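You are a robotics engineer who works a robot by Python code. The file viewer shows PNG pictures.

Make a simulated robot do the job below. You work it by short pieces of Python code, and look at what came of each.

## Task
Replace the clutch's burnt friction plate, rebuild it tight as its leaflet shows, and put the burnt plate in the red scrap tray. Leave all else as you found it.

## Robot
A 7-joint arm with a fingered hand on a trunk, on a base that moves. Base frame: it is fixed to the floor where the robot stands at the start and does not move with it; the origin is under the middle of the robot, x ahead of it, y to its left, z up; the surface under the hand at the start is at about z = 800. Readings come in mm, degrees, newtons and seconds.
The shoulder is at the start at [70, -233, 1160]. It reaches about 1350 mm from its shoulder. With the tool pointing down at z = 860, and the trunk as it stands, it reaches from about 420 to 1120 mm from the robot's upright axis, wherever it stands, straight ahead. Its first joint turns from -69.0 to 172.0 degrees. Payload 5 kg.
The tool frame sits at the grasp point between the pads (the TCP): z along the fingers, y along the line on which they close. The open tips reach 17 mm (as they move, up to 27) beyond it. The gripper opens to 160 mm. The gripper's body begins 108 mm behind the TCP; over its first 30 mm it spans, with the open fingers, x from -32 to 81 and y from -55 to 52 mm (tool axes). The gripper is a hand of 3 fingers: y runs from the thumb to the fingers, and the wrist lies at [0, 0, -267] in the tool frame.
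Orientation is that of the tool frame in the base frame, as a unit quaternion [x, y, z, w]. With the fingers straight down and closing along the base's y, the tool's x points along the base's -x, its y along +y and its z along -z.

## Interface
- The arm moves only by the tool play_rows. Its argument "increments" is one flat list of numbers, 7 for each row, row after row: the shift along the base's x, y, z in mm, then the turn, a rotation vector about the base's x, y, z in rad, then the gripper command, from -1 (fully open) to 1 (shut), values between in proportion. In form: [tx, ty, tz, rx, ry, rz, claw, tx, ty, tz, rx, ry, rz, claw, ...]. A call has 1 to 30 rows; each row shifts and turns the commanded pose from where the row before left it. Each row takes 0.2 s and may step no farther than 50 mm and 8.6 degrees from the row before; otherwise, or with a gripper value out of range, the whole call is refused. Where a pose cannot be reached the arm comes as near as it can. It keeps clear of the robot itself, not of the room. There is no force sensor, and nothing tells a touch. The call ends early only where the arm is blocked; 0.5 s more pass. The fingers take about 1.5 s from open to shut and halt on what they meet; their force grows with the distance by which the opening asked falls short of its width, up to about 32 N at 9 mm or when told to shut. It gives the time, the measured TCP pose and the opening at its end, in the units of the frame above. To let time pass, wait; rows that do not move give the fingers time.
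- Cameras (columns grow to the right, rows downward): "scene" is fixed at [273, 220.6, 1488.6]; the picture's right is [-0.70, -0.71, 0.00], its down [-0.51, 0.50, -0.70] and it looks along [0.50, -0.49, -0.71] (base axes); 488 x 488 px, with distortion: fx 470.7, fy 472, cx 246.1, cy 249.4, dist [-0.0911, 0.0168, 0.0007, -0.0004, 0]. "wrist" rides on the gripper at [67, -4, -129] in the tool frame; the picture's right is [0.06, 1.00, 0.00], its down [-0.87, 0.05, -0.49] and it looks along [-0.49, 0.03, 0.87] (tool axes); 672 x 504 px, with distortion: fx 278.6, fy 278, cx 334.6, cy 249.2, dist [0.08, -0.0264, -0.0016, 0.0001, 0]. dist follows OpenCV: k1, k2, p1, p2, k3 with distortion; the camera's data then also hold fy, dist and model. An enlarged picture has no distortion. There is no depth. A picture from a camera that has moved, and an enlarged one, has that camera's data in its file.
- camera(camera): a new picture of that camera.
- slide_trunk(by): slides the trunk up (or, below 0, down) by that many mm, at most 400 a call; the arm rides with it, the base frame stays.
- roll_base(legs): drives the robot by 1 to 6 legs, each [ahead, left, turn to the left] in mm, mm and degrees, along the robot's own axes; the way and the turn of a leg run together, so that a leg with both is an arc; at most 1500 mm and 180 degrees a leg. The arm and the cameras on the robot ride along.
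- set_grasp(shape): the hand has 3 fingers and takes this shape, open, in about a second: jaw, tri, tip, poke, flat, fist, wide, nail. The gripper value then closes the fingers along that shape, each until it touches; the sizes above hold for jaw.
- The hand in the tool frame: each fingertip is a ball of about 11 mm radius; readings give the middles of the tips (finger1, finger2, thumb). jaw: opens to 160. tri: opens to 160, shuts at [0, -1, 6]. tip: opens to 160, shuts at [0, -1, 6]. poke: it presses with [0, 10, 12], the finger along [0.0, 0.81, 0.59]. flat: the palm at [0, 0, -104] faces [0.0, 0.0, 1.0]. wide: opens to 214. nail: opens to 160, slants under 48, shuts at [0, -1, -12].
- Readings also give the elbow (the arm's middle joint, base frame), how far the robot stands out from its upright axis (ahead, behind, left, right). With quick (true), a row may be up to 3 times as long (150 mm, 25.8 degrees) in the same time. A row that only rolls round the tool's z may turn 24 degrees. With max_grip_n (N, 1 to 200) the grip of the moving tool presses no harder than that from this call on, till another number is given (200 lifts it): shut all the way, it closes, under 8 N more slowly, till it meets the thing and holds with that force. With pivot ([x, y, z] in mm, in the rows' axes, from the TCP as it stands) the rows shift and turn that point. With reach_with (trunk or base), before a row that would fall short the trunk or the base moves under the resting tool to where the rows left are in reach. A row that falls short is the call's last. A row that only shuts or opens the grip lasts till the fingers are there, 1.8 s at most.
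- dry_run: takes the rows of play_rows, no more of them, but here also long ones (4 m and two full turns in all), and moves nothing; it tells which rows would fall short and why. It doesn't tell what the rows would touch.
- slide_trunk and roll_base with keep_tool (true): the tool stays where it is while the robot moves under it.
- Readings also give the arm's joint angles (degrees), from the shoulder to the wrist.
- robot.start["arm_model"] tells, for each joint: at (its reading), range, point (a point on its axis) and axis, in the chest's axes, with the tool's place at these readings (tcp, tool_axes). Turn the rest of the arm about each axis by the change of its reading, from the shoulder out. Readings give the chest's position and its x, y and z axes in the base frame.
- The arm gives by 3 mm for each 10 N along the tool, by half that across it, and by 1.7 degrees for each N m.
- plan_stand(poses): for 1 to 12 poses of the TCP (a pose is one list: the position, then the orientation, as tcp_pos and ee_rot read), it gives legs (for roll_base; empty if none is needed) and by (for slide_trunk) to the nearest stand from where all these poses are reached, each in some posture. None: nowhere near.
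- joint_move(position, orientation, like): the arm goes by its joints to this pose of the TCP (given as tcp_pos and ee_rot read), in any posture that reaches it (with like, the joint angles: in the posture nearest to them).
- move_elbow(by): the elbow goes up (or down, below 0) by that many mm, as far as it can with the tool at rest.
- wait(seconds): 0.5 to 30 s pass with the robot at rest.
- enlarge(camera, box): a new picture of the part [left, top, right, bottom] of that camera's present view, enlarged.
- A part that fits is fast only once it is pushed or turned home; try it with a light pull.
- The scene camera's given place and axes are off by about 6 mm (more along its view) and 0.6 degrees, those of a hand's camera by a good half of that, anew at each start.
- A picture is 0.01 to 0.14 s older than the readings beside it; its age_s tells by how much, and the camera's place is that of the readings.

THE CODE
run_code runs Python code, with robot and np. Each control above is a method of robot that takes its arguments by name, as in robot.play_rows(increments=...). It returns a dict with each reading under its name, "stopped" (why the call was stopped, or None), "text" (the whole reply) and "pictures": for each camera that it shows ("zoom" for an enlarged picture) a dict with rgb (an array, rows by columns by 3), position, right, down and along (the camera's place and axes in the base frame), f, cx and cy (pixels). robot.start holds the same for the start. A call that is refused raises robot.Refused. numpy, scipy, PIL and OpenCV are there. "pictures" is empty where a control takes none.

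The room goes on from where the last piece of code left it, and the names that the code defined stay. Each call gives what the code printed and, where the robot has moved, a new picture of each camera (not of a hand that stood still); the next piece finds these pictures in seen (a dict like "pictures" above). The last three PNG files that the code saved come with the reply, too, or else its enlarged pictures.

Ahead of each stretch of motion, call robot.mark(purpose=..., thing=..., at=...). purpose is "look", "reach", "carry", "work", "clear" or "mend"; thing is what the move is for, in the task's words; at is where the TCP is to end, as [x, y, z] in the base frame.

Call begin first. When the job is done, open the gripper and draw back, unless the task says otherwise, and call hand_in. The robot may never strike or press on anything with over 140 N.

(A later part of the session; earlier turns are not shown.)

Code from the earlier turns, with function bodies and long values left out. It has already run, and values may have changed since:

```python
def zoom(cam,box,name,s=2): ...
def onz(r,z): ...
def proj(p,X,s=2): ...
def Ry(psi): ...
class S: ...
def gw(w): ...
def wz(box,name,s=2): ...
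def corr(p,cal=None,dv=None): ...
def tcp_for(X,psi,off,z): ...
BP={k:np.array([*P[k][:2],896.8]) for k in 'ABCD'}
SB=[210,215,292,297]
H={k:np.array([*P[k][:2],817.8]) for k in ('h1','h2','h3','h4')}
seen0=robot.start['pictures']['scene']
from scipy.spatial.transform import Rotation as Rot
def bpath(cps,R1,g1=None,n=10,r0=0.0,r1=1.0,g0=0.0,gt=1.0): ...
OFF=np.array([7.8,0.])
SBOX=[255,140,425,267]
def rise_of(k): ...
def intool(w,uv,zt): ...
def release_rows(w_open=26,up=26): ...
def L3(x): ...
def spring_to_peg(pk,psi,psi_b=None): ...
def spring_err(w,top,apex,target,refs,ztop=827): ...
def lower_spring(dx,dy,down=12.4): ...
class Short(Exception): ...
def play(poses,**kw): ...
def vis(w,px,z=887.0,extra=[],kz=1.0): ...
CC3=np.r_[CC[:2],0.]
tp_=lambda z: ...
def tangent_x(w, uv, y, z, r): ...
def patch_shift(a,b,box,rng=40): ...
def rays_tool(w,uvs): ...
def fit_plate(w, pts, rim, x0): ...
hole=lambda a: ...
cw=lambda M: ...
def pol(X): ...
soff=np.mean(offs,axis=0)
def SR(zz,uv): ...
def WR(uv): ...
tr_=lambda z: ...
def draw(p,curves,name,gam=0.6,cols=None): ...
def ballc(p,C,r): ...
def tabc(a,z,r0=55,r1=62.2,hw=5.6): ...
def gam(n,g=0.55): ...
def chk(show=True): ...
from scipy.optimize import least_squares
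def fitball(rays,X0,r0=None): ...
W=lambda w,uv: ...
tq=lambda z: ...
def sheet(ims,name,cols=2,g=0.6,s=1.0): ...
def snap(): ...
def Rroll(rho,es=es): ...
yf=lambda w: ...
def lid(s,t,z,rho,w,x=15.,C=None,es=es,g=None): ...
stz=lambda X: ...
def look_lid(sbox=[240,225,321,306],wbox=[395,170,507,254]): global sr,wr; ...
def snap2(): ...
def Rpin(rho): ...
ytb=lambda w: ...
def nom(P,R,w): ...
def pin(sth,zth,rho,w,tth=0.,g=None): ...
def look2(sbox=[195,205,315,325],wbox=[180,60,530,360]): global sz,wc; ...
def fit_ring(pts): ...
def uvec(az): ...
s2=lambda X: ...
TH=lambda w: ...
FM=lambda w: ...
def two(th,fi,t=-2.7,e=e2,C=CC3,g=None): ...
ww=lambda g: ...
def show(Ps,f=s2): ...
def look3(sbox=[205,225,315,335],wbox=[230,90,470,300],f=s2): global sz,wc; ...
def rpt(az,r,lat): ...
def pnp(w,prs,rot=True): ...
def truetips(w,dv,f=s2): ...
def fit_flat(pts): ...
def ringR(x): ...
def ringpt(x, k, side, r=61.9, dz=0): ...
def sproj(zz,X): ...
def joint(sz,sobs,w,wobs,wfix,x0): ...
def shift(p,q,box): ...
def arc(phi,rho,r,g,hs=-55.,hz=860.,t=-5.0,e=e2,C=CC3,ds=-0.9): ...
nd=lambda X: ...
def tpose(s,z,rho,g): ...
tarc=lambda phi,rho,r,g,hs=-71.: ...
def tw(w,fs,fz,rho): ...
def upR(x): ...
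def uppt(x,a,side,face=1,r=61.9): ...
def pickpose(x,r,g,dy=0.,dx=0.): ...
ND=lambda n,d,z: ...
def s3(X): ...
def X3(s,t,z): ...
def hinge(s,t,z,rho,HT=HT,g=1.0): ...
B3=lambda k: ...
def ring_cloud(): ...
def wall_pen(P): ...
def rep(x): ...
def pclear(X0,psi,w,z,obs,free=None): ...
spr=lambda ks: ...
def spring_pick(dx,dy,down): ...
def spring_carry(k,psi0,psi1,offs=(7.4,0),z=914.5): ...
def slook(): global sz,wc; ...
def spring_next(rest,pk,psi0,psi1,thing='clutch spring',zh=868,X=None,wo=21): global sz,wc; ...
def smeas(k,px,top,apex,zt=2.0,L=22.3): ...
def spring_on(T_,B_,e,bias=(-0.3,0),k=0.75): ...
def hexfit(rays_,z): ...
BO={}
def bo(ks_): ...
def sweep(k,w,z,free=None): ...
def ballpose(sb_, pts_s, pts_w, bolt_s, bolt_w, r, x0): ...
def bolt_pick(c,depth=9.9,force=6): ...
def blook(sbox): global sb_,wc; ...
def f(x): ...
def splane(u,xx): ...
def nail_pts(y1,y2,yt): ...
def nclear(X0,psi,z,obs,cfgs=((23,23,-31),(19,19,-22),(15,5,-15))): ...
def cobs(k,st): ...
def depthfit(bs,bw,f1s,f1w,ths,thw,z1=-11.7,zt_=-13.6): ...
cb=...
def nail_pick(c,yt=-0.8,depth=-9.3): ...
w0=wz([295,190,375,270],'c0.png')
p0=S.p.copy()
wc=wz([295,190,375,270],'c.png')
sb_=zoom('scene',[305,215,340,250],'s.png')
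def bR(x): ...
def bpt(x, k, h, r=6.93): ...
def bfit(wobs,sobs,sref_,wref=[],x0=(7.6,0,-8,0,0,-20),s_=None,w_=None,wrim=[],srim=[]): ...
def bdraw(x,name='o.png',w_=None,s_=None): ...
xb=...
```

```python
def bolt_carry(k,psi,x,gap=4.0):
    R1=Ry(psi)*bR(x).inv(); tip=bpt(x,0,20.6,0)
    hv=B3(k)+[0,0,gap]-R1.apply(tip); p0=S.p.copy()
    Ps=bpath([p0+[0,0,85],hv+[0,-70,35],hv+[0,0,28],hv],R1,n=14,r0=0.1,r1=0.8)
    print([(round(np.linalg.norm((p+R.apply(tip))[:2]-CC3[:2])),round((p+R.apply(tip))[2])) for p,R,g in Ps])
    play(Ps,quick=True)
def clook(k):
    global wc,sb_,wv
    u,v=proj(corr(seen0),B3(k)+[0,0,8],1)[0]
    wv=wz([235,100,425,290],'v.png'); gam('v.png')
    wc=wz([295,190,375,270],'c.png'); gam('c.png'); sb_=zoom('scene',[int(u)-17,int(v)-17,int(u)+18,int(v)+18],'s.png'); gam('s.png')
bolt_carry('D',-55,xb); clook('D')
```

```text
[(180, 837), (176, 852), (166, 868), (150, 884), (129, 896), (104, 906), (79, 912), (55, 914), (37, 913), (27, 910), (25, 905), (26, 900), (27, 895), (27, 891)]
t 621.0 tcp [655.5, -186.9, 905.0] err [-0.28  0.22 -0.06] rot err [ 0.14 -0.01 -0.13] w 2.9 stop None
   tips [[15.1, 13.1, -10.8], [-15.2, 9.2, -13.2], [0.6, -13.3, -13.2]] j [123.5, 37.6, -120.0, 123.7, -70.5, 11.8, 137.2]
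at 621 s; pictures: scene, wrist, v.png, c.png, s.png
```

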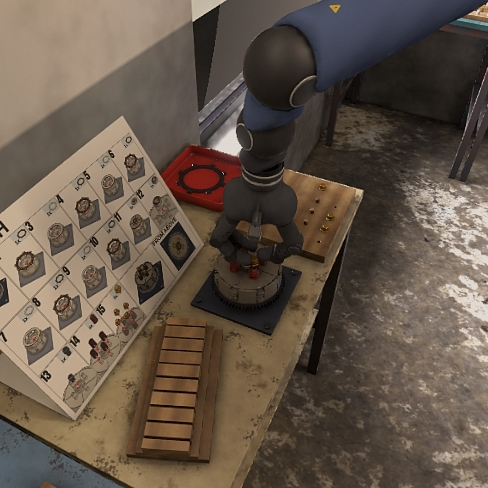

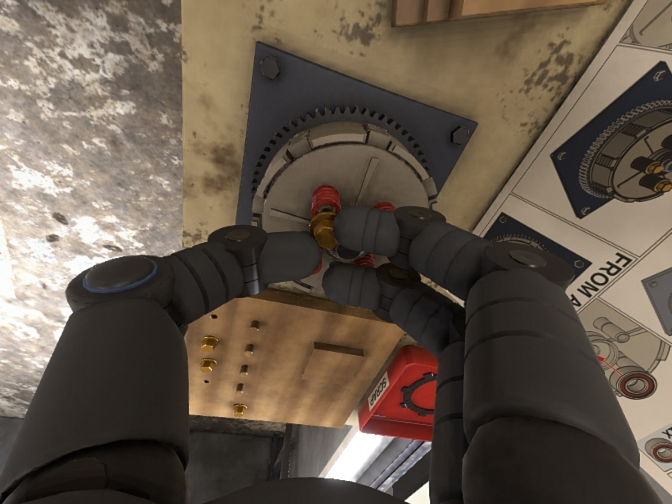

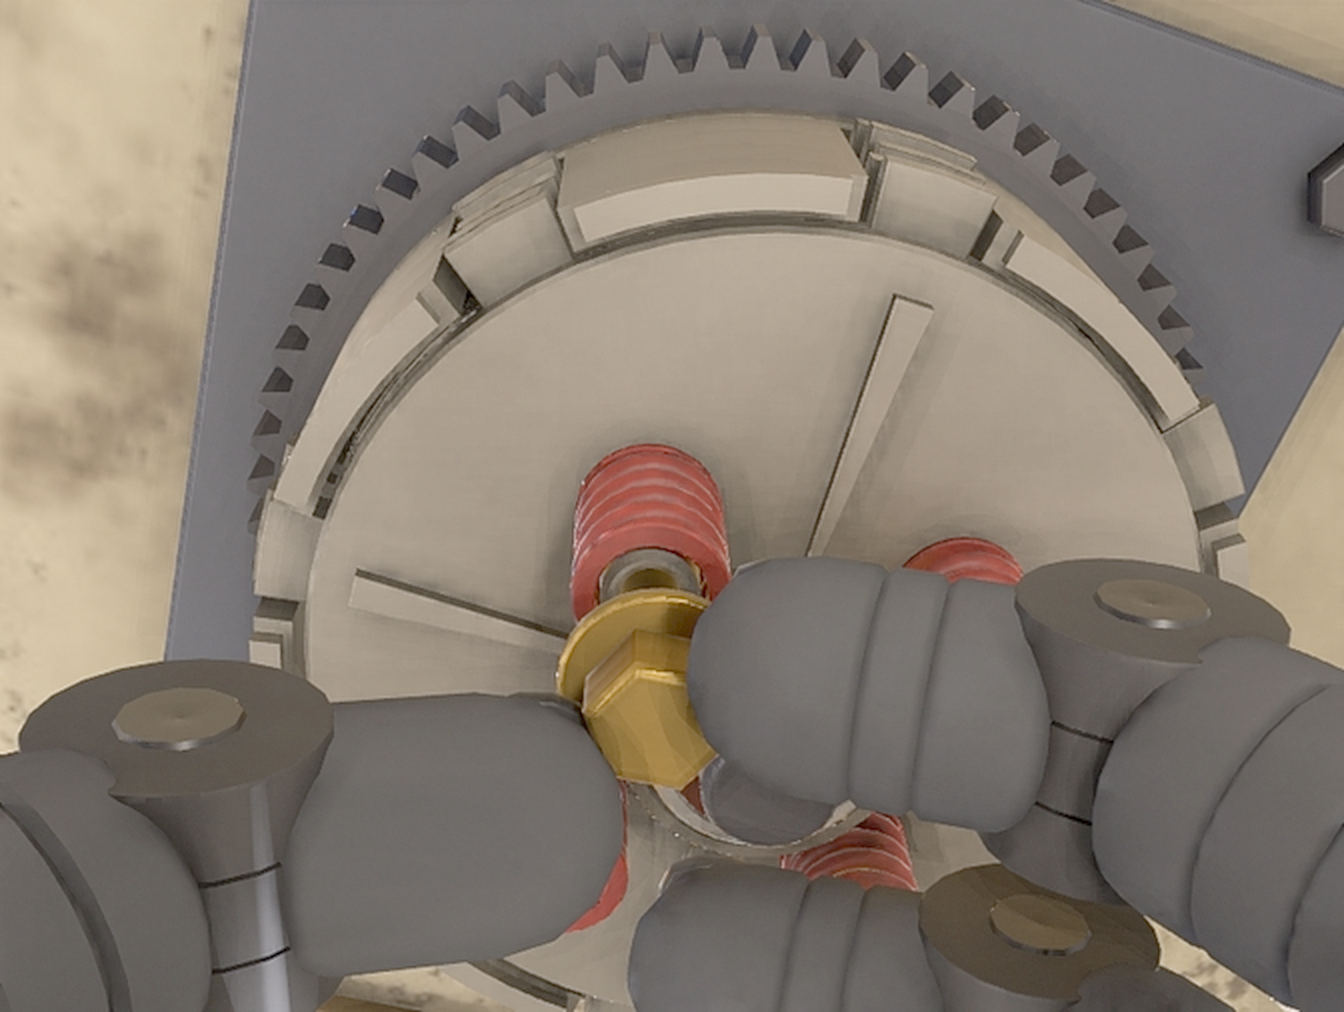

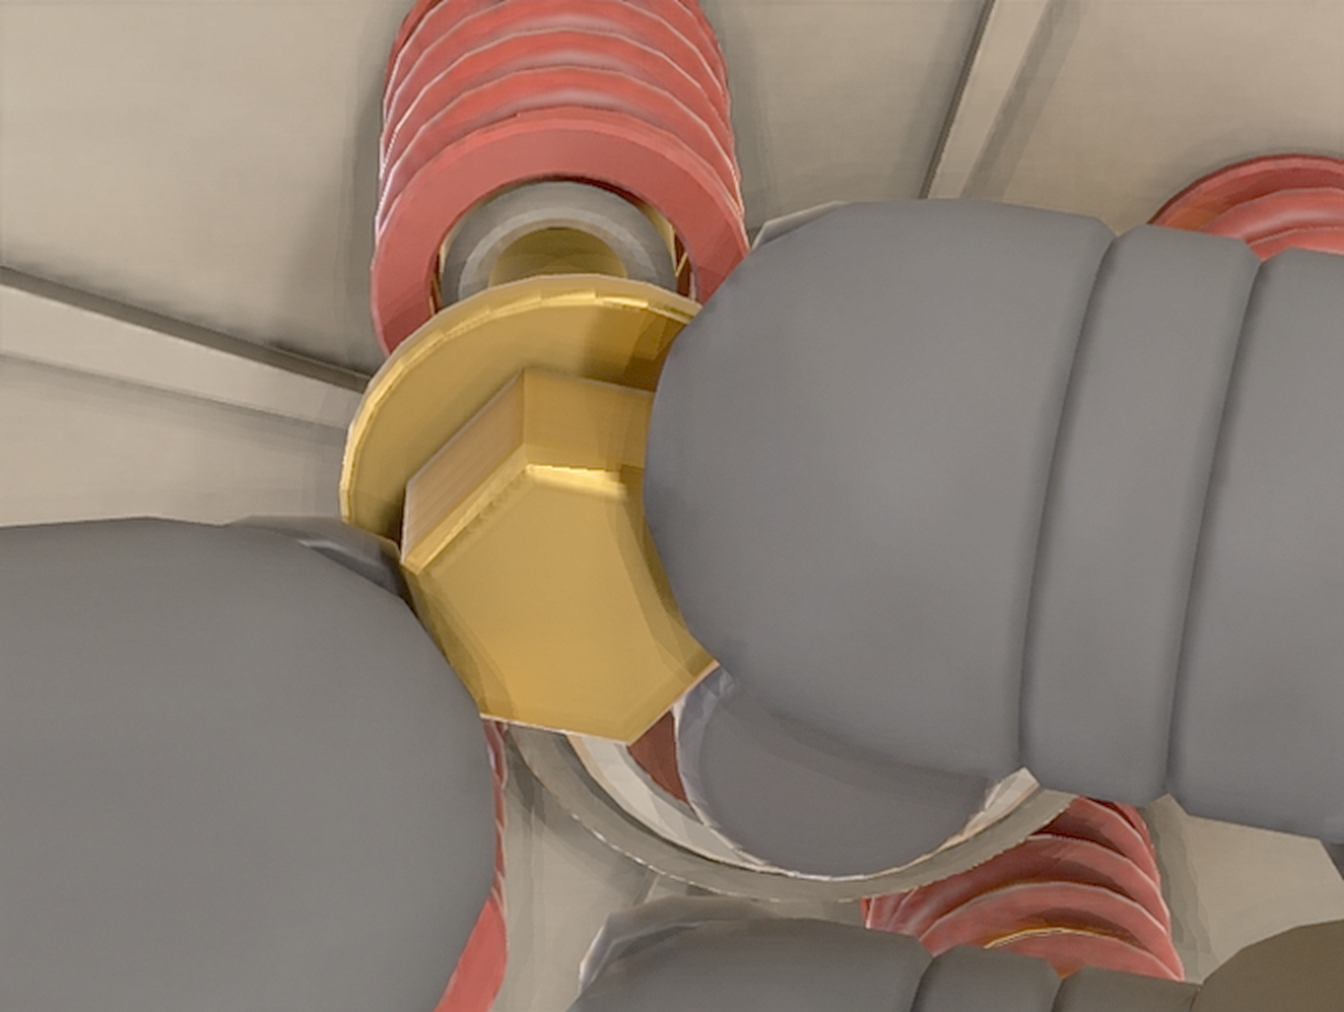

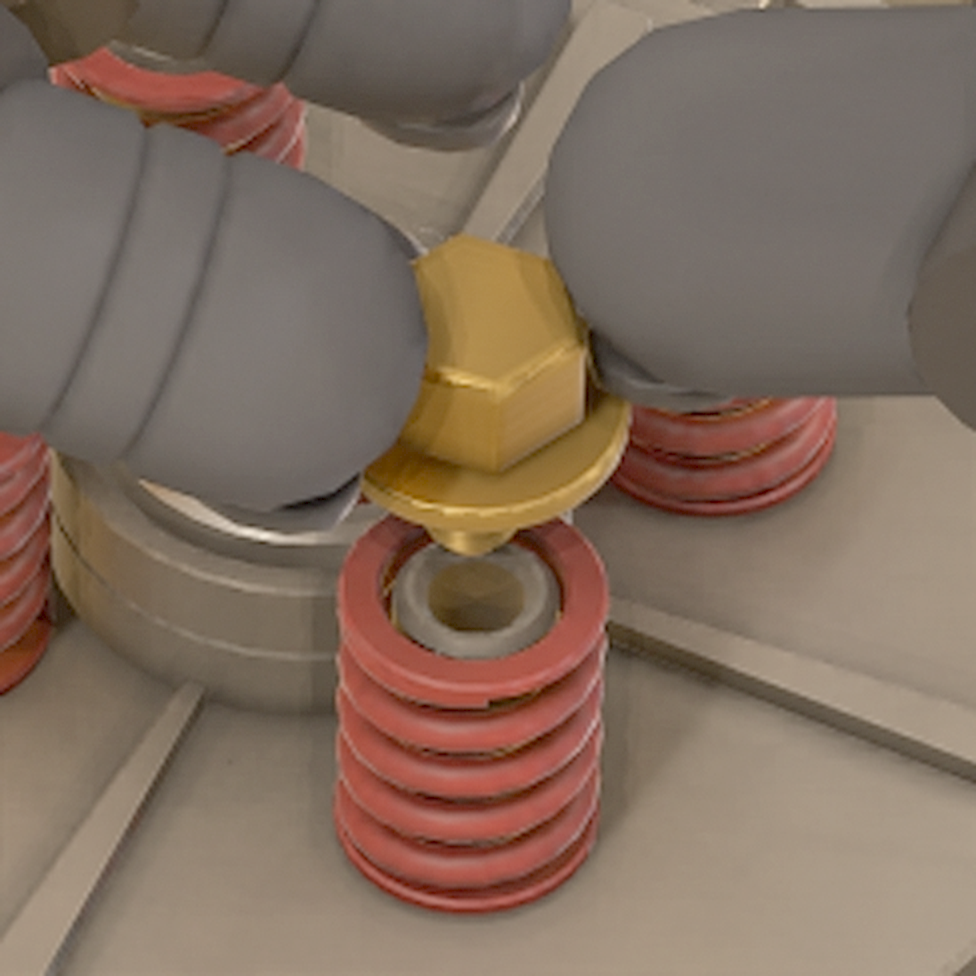

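```python
def postref(k,uv):
    ex=wc['Rt'].apply([1,0,0]); ex[2]=0; ex/=np.linalg.norm(ex); return [(wc,uv,B3(k)+3.15*ex)]
def berr(x,k):
    T=wc['tcp']+x[6:9]; tip=T+wc['Rt'].apply(bpt(x,0,20.6,0)); top=T+wc['Rt'].apply(x[:3])
    print('tip-post',np.round(tip-B3(k),2),'top-post',np.round(top-B3(k),2),'true-cmd',np.round(T-S.p,1)); return tip-B3(k),top-B3(k)
xb=bfit([((526,464),(0,0.6)),((401,560),(-1,0.6)),((630,742),(3,0.6)),((525,369),(0,8)),((406,484),(-1,8))],
        [((501,393),(0,0.6)),((585,349),(-1,0.6)),((464,235),(3,0.3)),((497,471),(0,8)),((585,418),(-1,8)),((471,533),(0,20.6,0))],((477,594),B3('D')),
        wref=postref('D',(559,228)),wrim=[((570,275),(9.6,9.5)),((340,490),(9.0,9.5))],x0=xb[:6])
et_,eh_=berr(xb,'D')
```

```text
top [ 6.02  0.21 -5.86] tilt [2.3 4.2] spin -20 tip [ 7.52 -0.6  14.67] dv [ 0.8  -0.52  0.4 ] rms 0.95
tip-post [ 1.32 -0.95  3.88] top-post [ 1.16 -0.93 24.48] true-cmd [ 0.7 -0.3  1. ]
at 621 s; pictures: none, as the robot has not moved
```

```python
def yel(w):
    a=w['rgb'].astype(float); m=(a[...,0]>1.5*a[...,2]+8)&(a[...,1]>1.25*a[...,2])&(a[...,1]>0.55*a[...,0])
    mm=np.zeros_like(m); mm[150:385,160:370]=m[150:385,160:370]; ys,xs=np.nonzero(mm); return np.array([xs.mean(),ys.mean(),len(xs)/100])
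def bolt_in(d,gap,depth=3.0):
    p0=S.p.copy(); d=np.array([d[0],d[1],0.]); c0=yel(wc)
    play([(p0+d*f+[0,0,-z_],S.R,1.0) for f,z_ in ((0.8,0.3*gap),(1,0.8*gap),(1,gap+0.4*depth),(1,gap+depth))])
    return c0
c0=bolt_in((-0.95,0.7),4.3); clook('D'); print(yel(wc)-c0)
```

```text
t 622.1 tcp [654.3, -186.1, 897.6] err [-0.53  0.32 -0.16] rot err [ 0.14 -0.01 -0.13] w 2.7 stop None
   tips [[15.1, 13.1, -10.8], [-15.2, 9.2, -13.2], [0.6, -13.3, -13.2]] j [122.8, 37.5, -120.1, 123.9, -70.2, 11.0, 137.5]
[-0.59  1.22 -7.24]
at 622 s; pictures: scene, wrist, v.png, c.png, s.png
```

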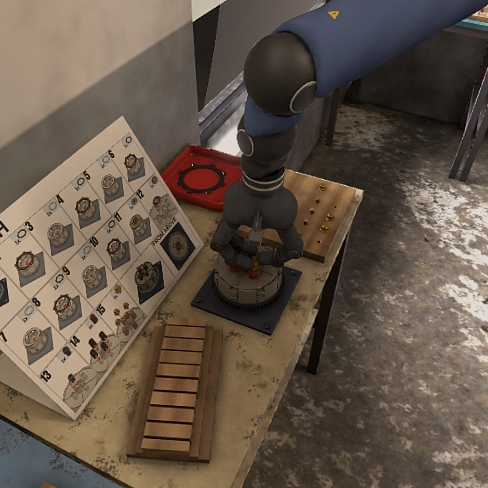

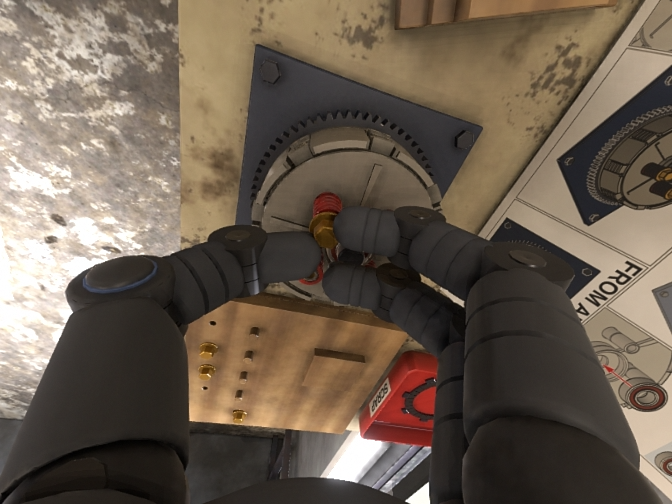

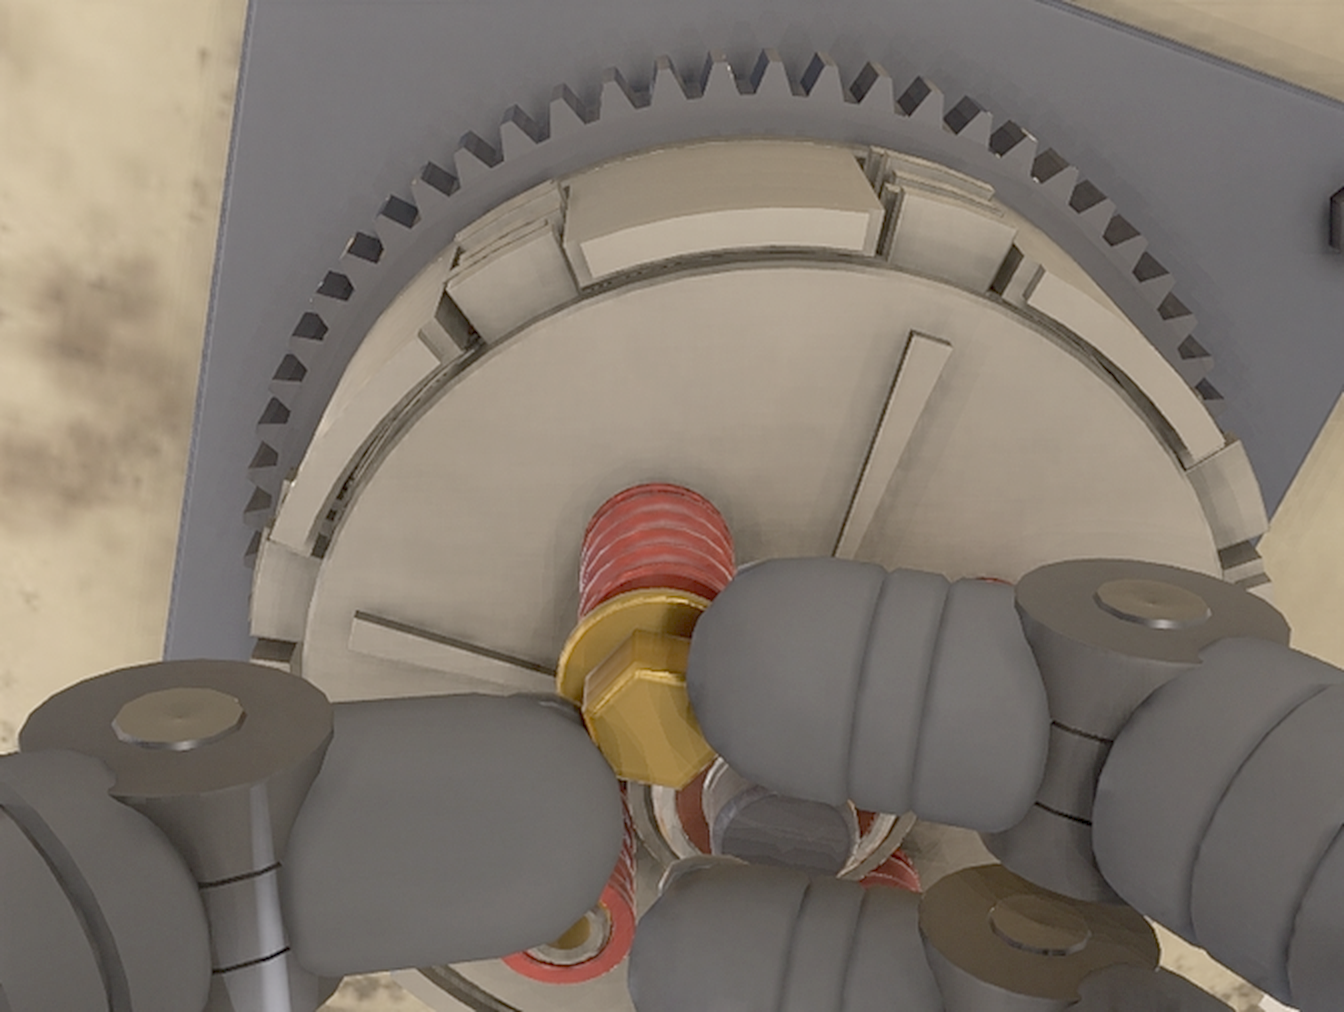

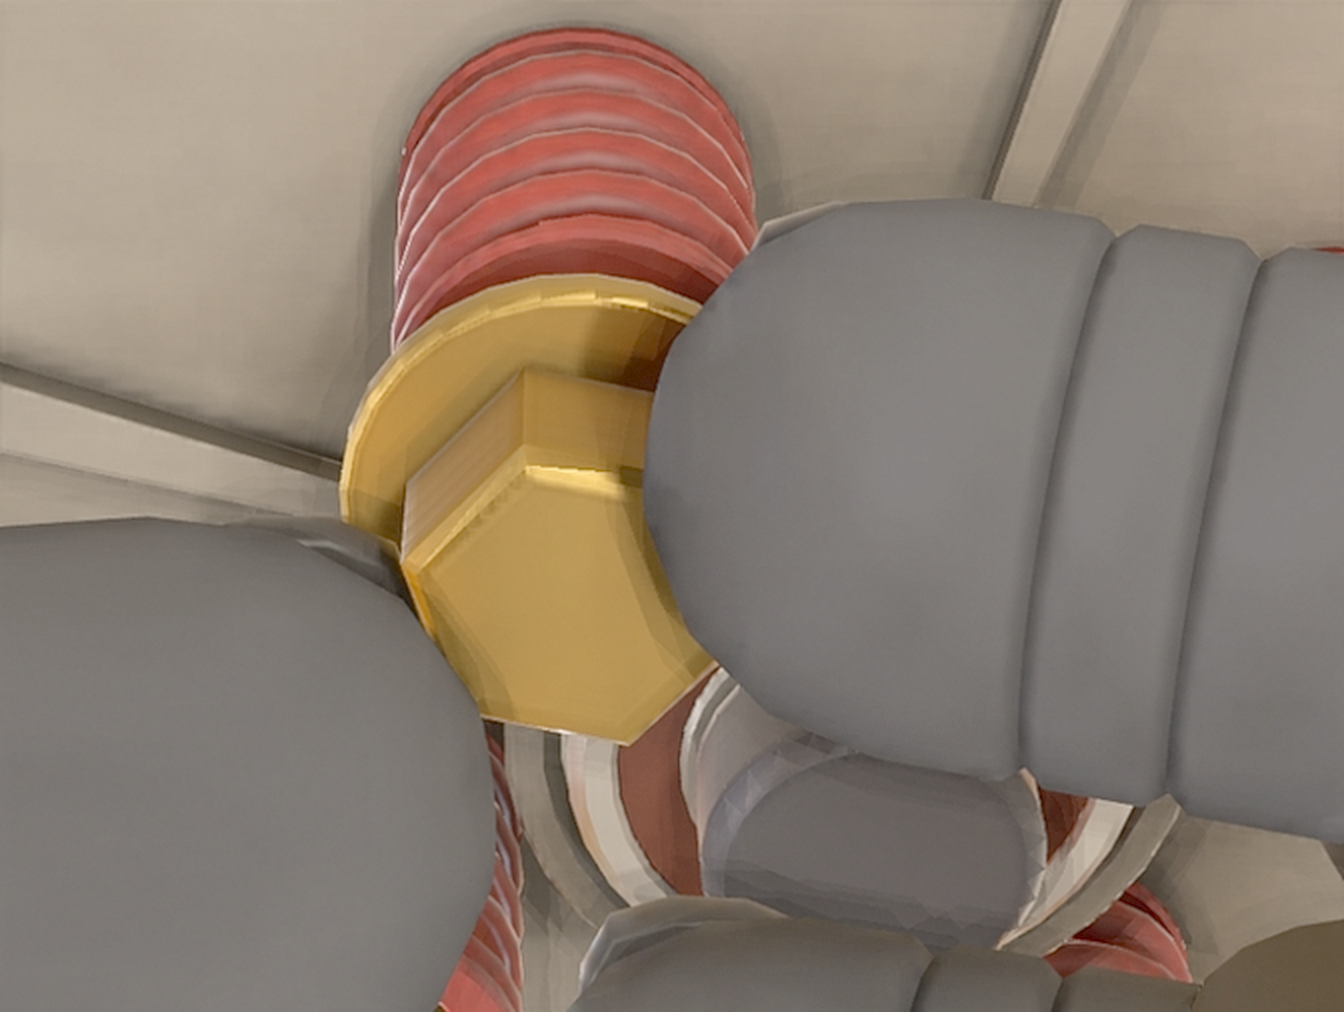

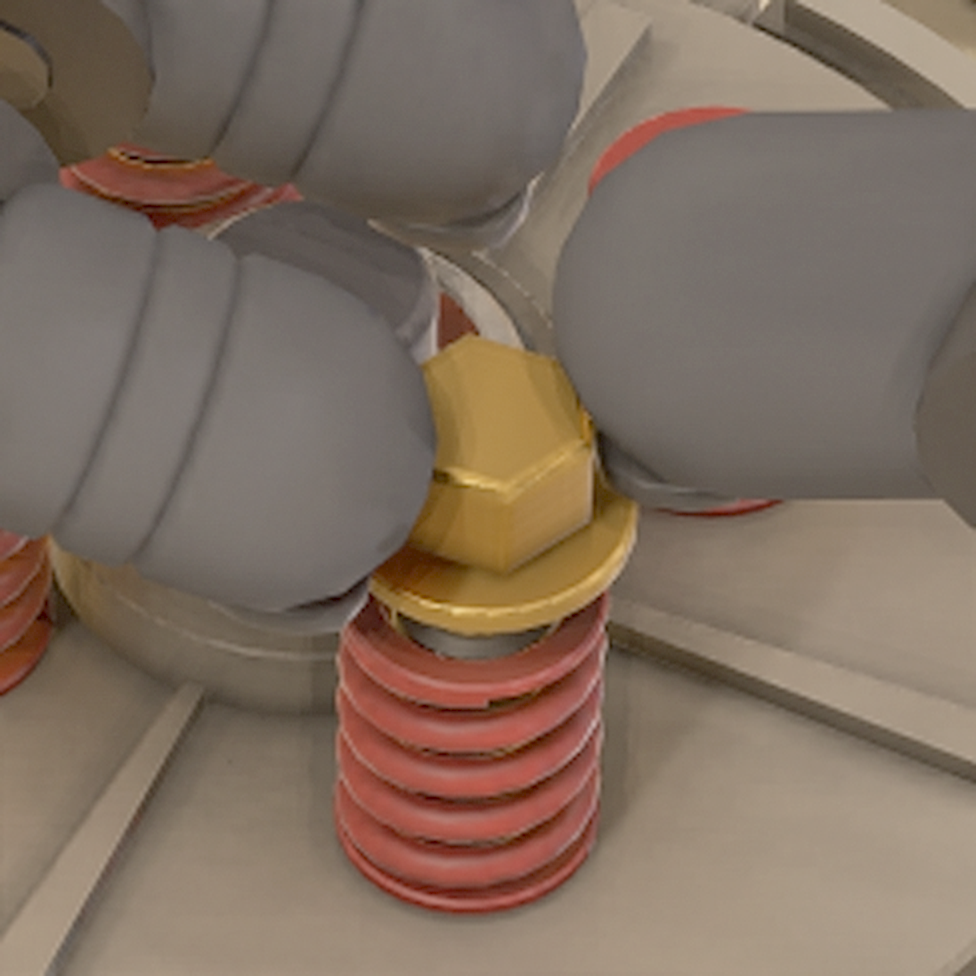

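```python
def bolt_start(x,down=2.9,ang=-24):
    p0=S.p.copy(); R0_=S.R; X=p0+R0_.apply(bpt(x,0,10,0))
    robot.mark(purpose='work',thing='clutch bolt',at=L3(p0-[0,0,down]))
    rows=[(p0-[0,0,0.7*down],R0_,1.0)]
    for f in (0.15,0.55,0.9,1):
        D=Rot.from_euler('z',ang*f,degrees=True); rows.append((X+D.apply(p0-X)-[0,0,down],D*R0_,1.0))
    play(rows,quick=True)
    global sq
    u,v=proj(corr(seen0),X,1)[0]; sq=zoom('scene',[int(u)-17,int(v)-17,int(u)+18,int(v)+18],'q.png'); gam('q.png')
    p0=S.p.copy(); g=gw(14)
    robot.mark(purpose='clear',thing='clutch bolt',at=L3(p0+[0,0,18]))
    play([(p0,S.R,g),(p0+[0,0,6],S.R,g),(p0+[0,0,18],S.R,g)])
def go_bolt(hk,psi,z=832):
    global wc,sb_
    hv=tcp_for(BO[hk][0],psi,(7.6,-0.8),z)
    robot.mark(purpose='reach',thing='clutch bolt',at=L3(np.r_[hv[:2],821]))
    Ps=bpath([S.p+[0,0,25],hv+[0,50,100],hv+[0,0,35],hv],Ry(psi),gw(14),n=12,r0=0.05,r1=0.8,gt=0.7)
    print([(round(np.linalg.norm(p[:2]-CC3[:2])),round(p[2])) for p,R,g in Ps])
    play(Ps,quick=True)
    u,v=proj(corr(seen0),BO[hk][0],1)[0]
    wc=wz(SBOX,'c.png'); gam('c.png'); sb_=zoom('scene',[int(u)-27,int(v)-33,int(u)+28,int(v)+22],'s.png'); gam('s.png')
bolt_start(xb)
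go_bolt('h2',-60)
print('rise D',rise_of('D'))
z1=zoom('scene',SB,'r.png'); gam('r.png')
```

```text
t 623.4 tcp [650.8, -187.2, 894.9] err [-1.59  0.25  0.04] rot err [0.04 0.07 0.21] w 1.6 stop None
   tips [[15.1, 13.1, -10.8], [-14.6, 7.6, -13.6], [0.6, -13.3, -13.2]] j [121.9, 36.3, -119.4, 123.0, -72.4, 12.1, 161.3]
t 625.3 tcp [651.7, -187.1, 912.5] err [-0.69  0.35 -0.36] rot err [-0.05  0.14  0.2 ] w 13.3 stop None
   tips [[15.7, 17.9, -12.5], [-15.0, 17.6, -12.2], [-0.5, -19.4, -13.2]] j [123.0, 36.4, -118.5, 123.0, -73.5, 13.7, 161.1]
[(24, 917), (24, 922), (34, 925), (60, 924), (96, 920), (134, 910), (168, 896), (194, 880), (211, 863), (220, 849), (223, 839), (224, 832)]
t 628.1 tcp [671.5, -417.2, 832.6] err [-1.29 -1.17  0.6 ] rot err [0.16 0.04 0.1 ] w 13.3 stop None
   tips [[15.7, 17.9, -12.5], [-15.0, 17.6, -12.2], [-0.5, -19.4, -13.2]] j [122.7, 57.1, -130.1, 114.3, -72.3, 10.5, 112.8]
rise D (-0.21, -0.15, 0.54)
at 628 s; pictures: scene, wrist, c.png, s.png, r.png
```

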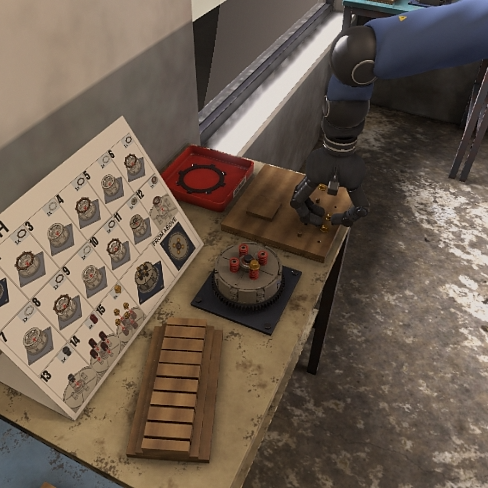

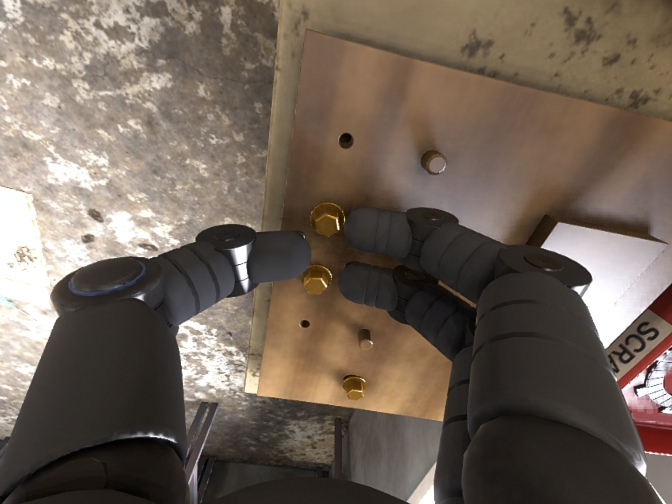

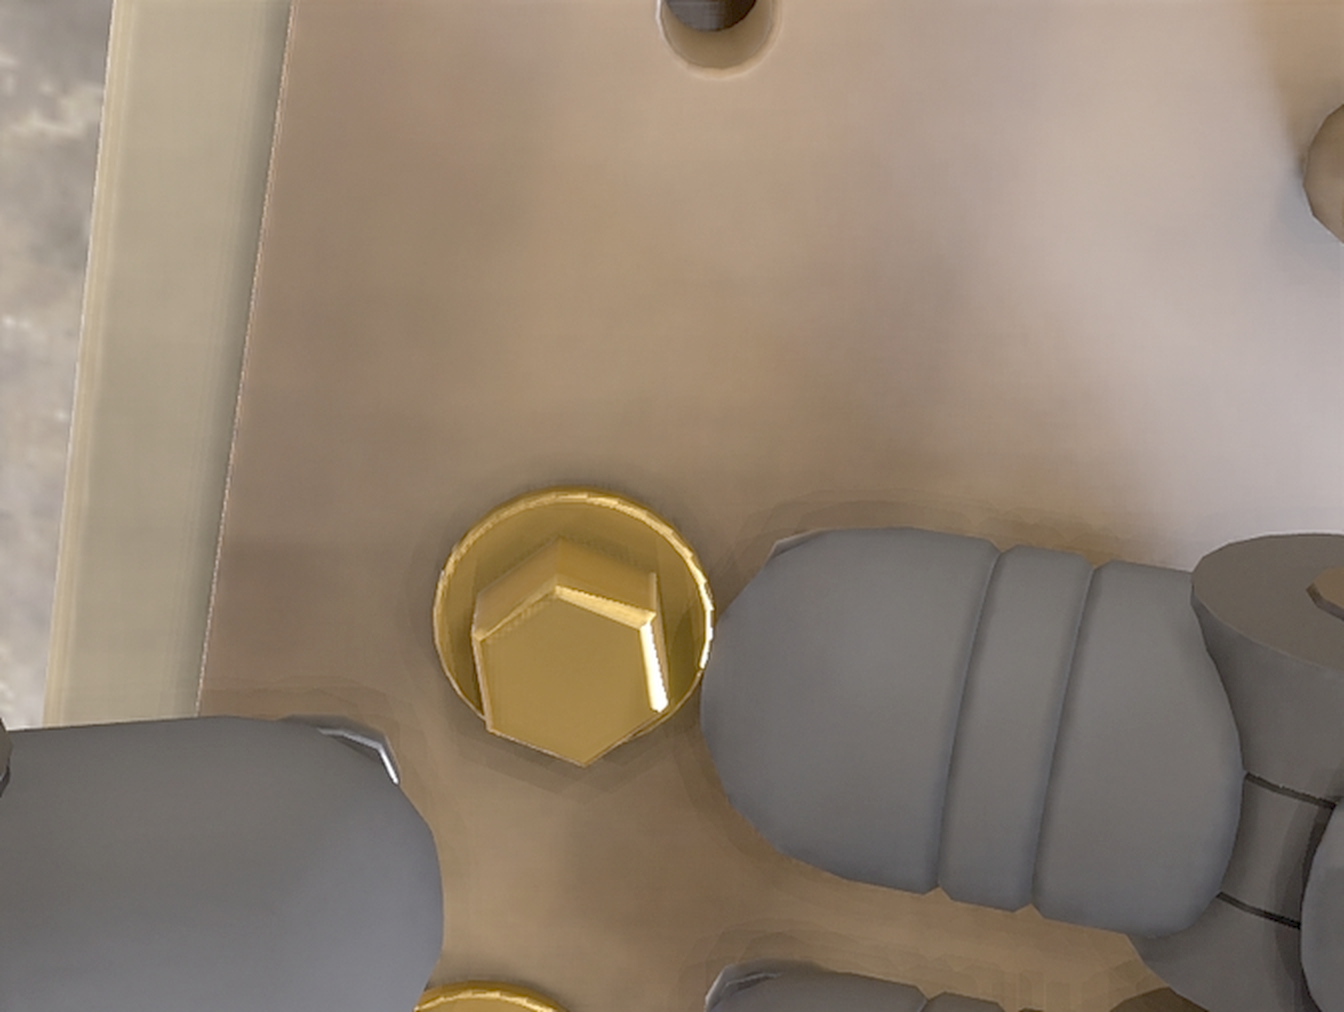

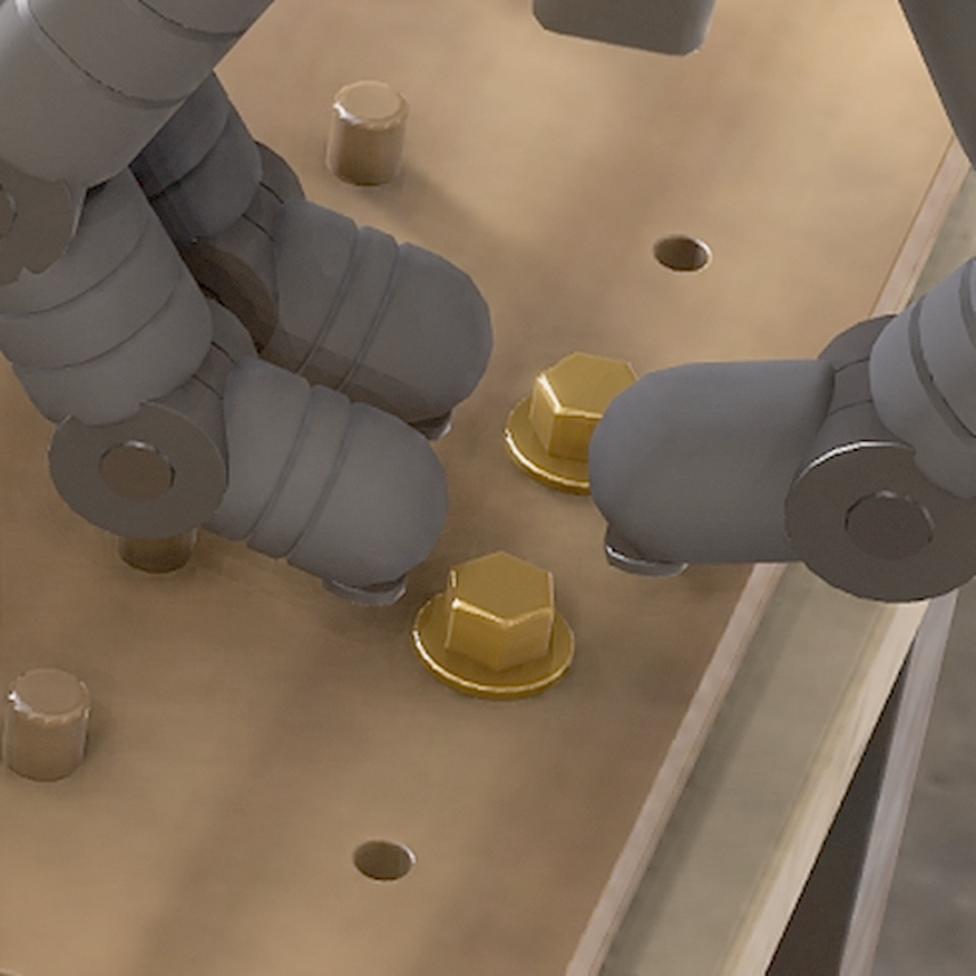

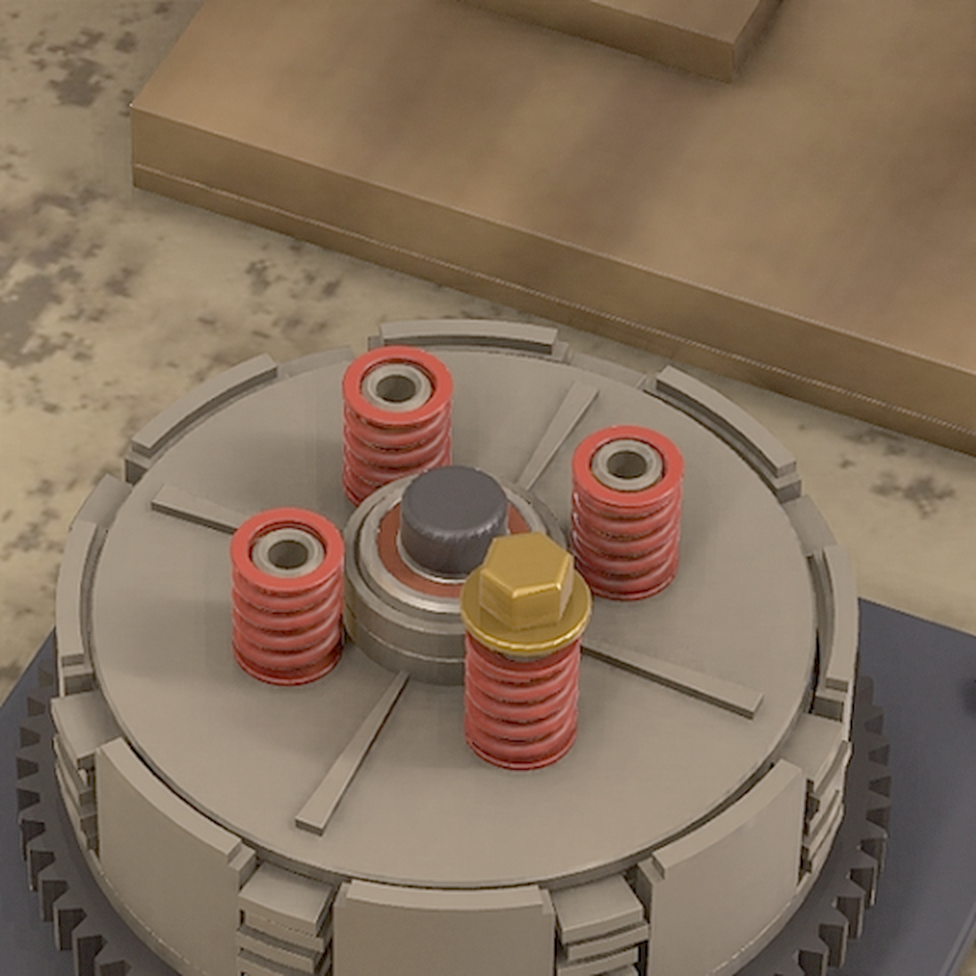

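```python
cb,xx=depthfit((501,589),(572,672),[(448,505),(428,455),(433,555)],[(700,700),(726,607),(765,835)],[(589,462),(612,395),(606,520)],[(443,915),(408,795),(428,995)])
def hexspin(uvs,zt):
    P=np.array([intool(wc,u,zt) for u in uvs]); c=P.mean(0); a=np.arctan2(P[:,1]-c[1],P[:,0]-c[0]); return np.degrees(np.angle(np.exp(6j*a).mean()))/6,c
print(cb,hexspin([(556,585),(652,616),(668,710),(585,766),(488,730),(474,636)],cb[2]+0.6))
def nail_pick(c,dpsi=0,yt=-0.8,depth=-9.5):
    p0=S.p.copy(); R0_=S.R; X=p0+R0_.apply([c[0],c[1],0]); down=c[2]-depth
    R1=Rot.from_euler('z',dpsi,degrees=True)*R0_; p1=X-R1.apply([7.6,yt,0])
    rows=[(p0+(p1-p0)*min(1,4*f)+[0,0,-down*f],R1,S.g) for f in (0.2,0.65,1)]; rows.append((rows[-1][0],R1,1.0))
    play(rows,max_grip_n=5); print('width',S.last['width'])
def nail_lift(hk,k):
    global wc,sb_,w0
    w0=wz([295,190,375,270],'c0.png'); gam('c0.png')
    robot.mark(purpose='carry',thing='clutch bolt',at=L3(tcp_for(BP[k],-55,OFF,895)))
    p0=S.p.copy(); play([(p0+[0,0,dz],S.R,1.0) for dz in (2,6,11.5,17)])
    u,v=proj(corr(seen0),BO[hk][0]+[0,0,3],1)[0]
    wc=wz([295,190,375,270],'c.png'); gam('c.png'); sb_=zoom('scene',[int(u)-17,int(v)-19,int(u)+18,int(v)+16],'s.png'); gam('s.png')
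assert -1<cb[2]<6
nail_pick(cb,-5); nail_lift('h2','B')
```

```text
[  2.58  15.38  17.33 -11.55  -0.2  -19.06 -13.71] [ 0.15 -0.25  0.2  -0.05 -0.13  0.01 -0.27  0.15 -0.19 -0.01  0.28  0.08  0.19 -0.1   0.15 -0.11]
[ 9.4  -0.27  2.58] (np.float64(-10.633030777316378), array([ 8.91, -0.35,  3.18]))
t 629.8 tcp [669.9, -415.3, 820.6] err [-1.9  -0.72  0.68] rot err [0.16 0.04 0.16] w 6.1 stop None
   tips [[14.6, 15.9, -10.5], [-15.7, 8.8, -12.6], [0.4, -16.8, -13.4]] j [121.7, 57.0, -130.5, 114.5, -71.2, 9.6, 118.0]
width 6.1
t 630.9 tcp [669.8, -414.8, 836.5] err [-2.   -0.22 -0.42] rot err [0.16 0.04 0.16] w 6.0 stop None
   tips [[15.0, 17.1, -11.6], [-15.6, 8.6, -13.0], [-0.2, -16.4, -13.0]] j [122.8, 57.1, -129.7, 114.7, -72.5, 10.7, 118.1]
at 631 s; pictures: scene, wrist, c0.png, c.png, s.png
```

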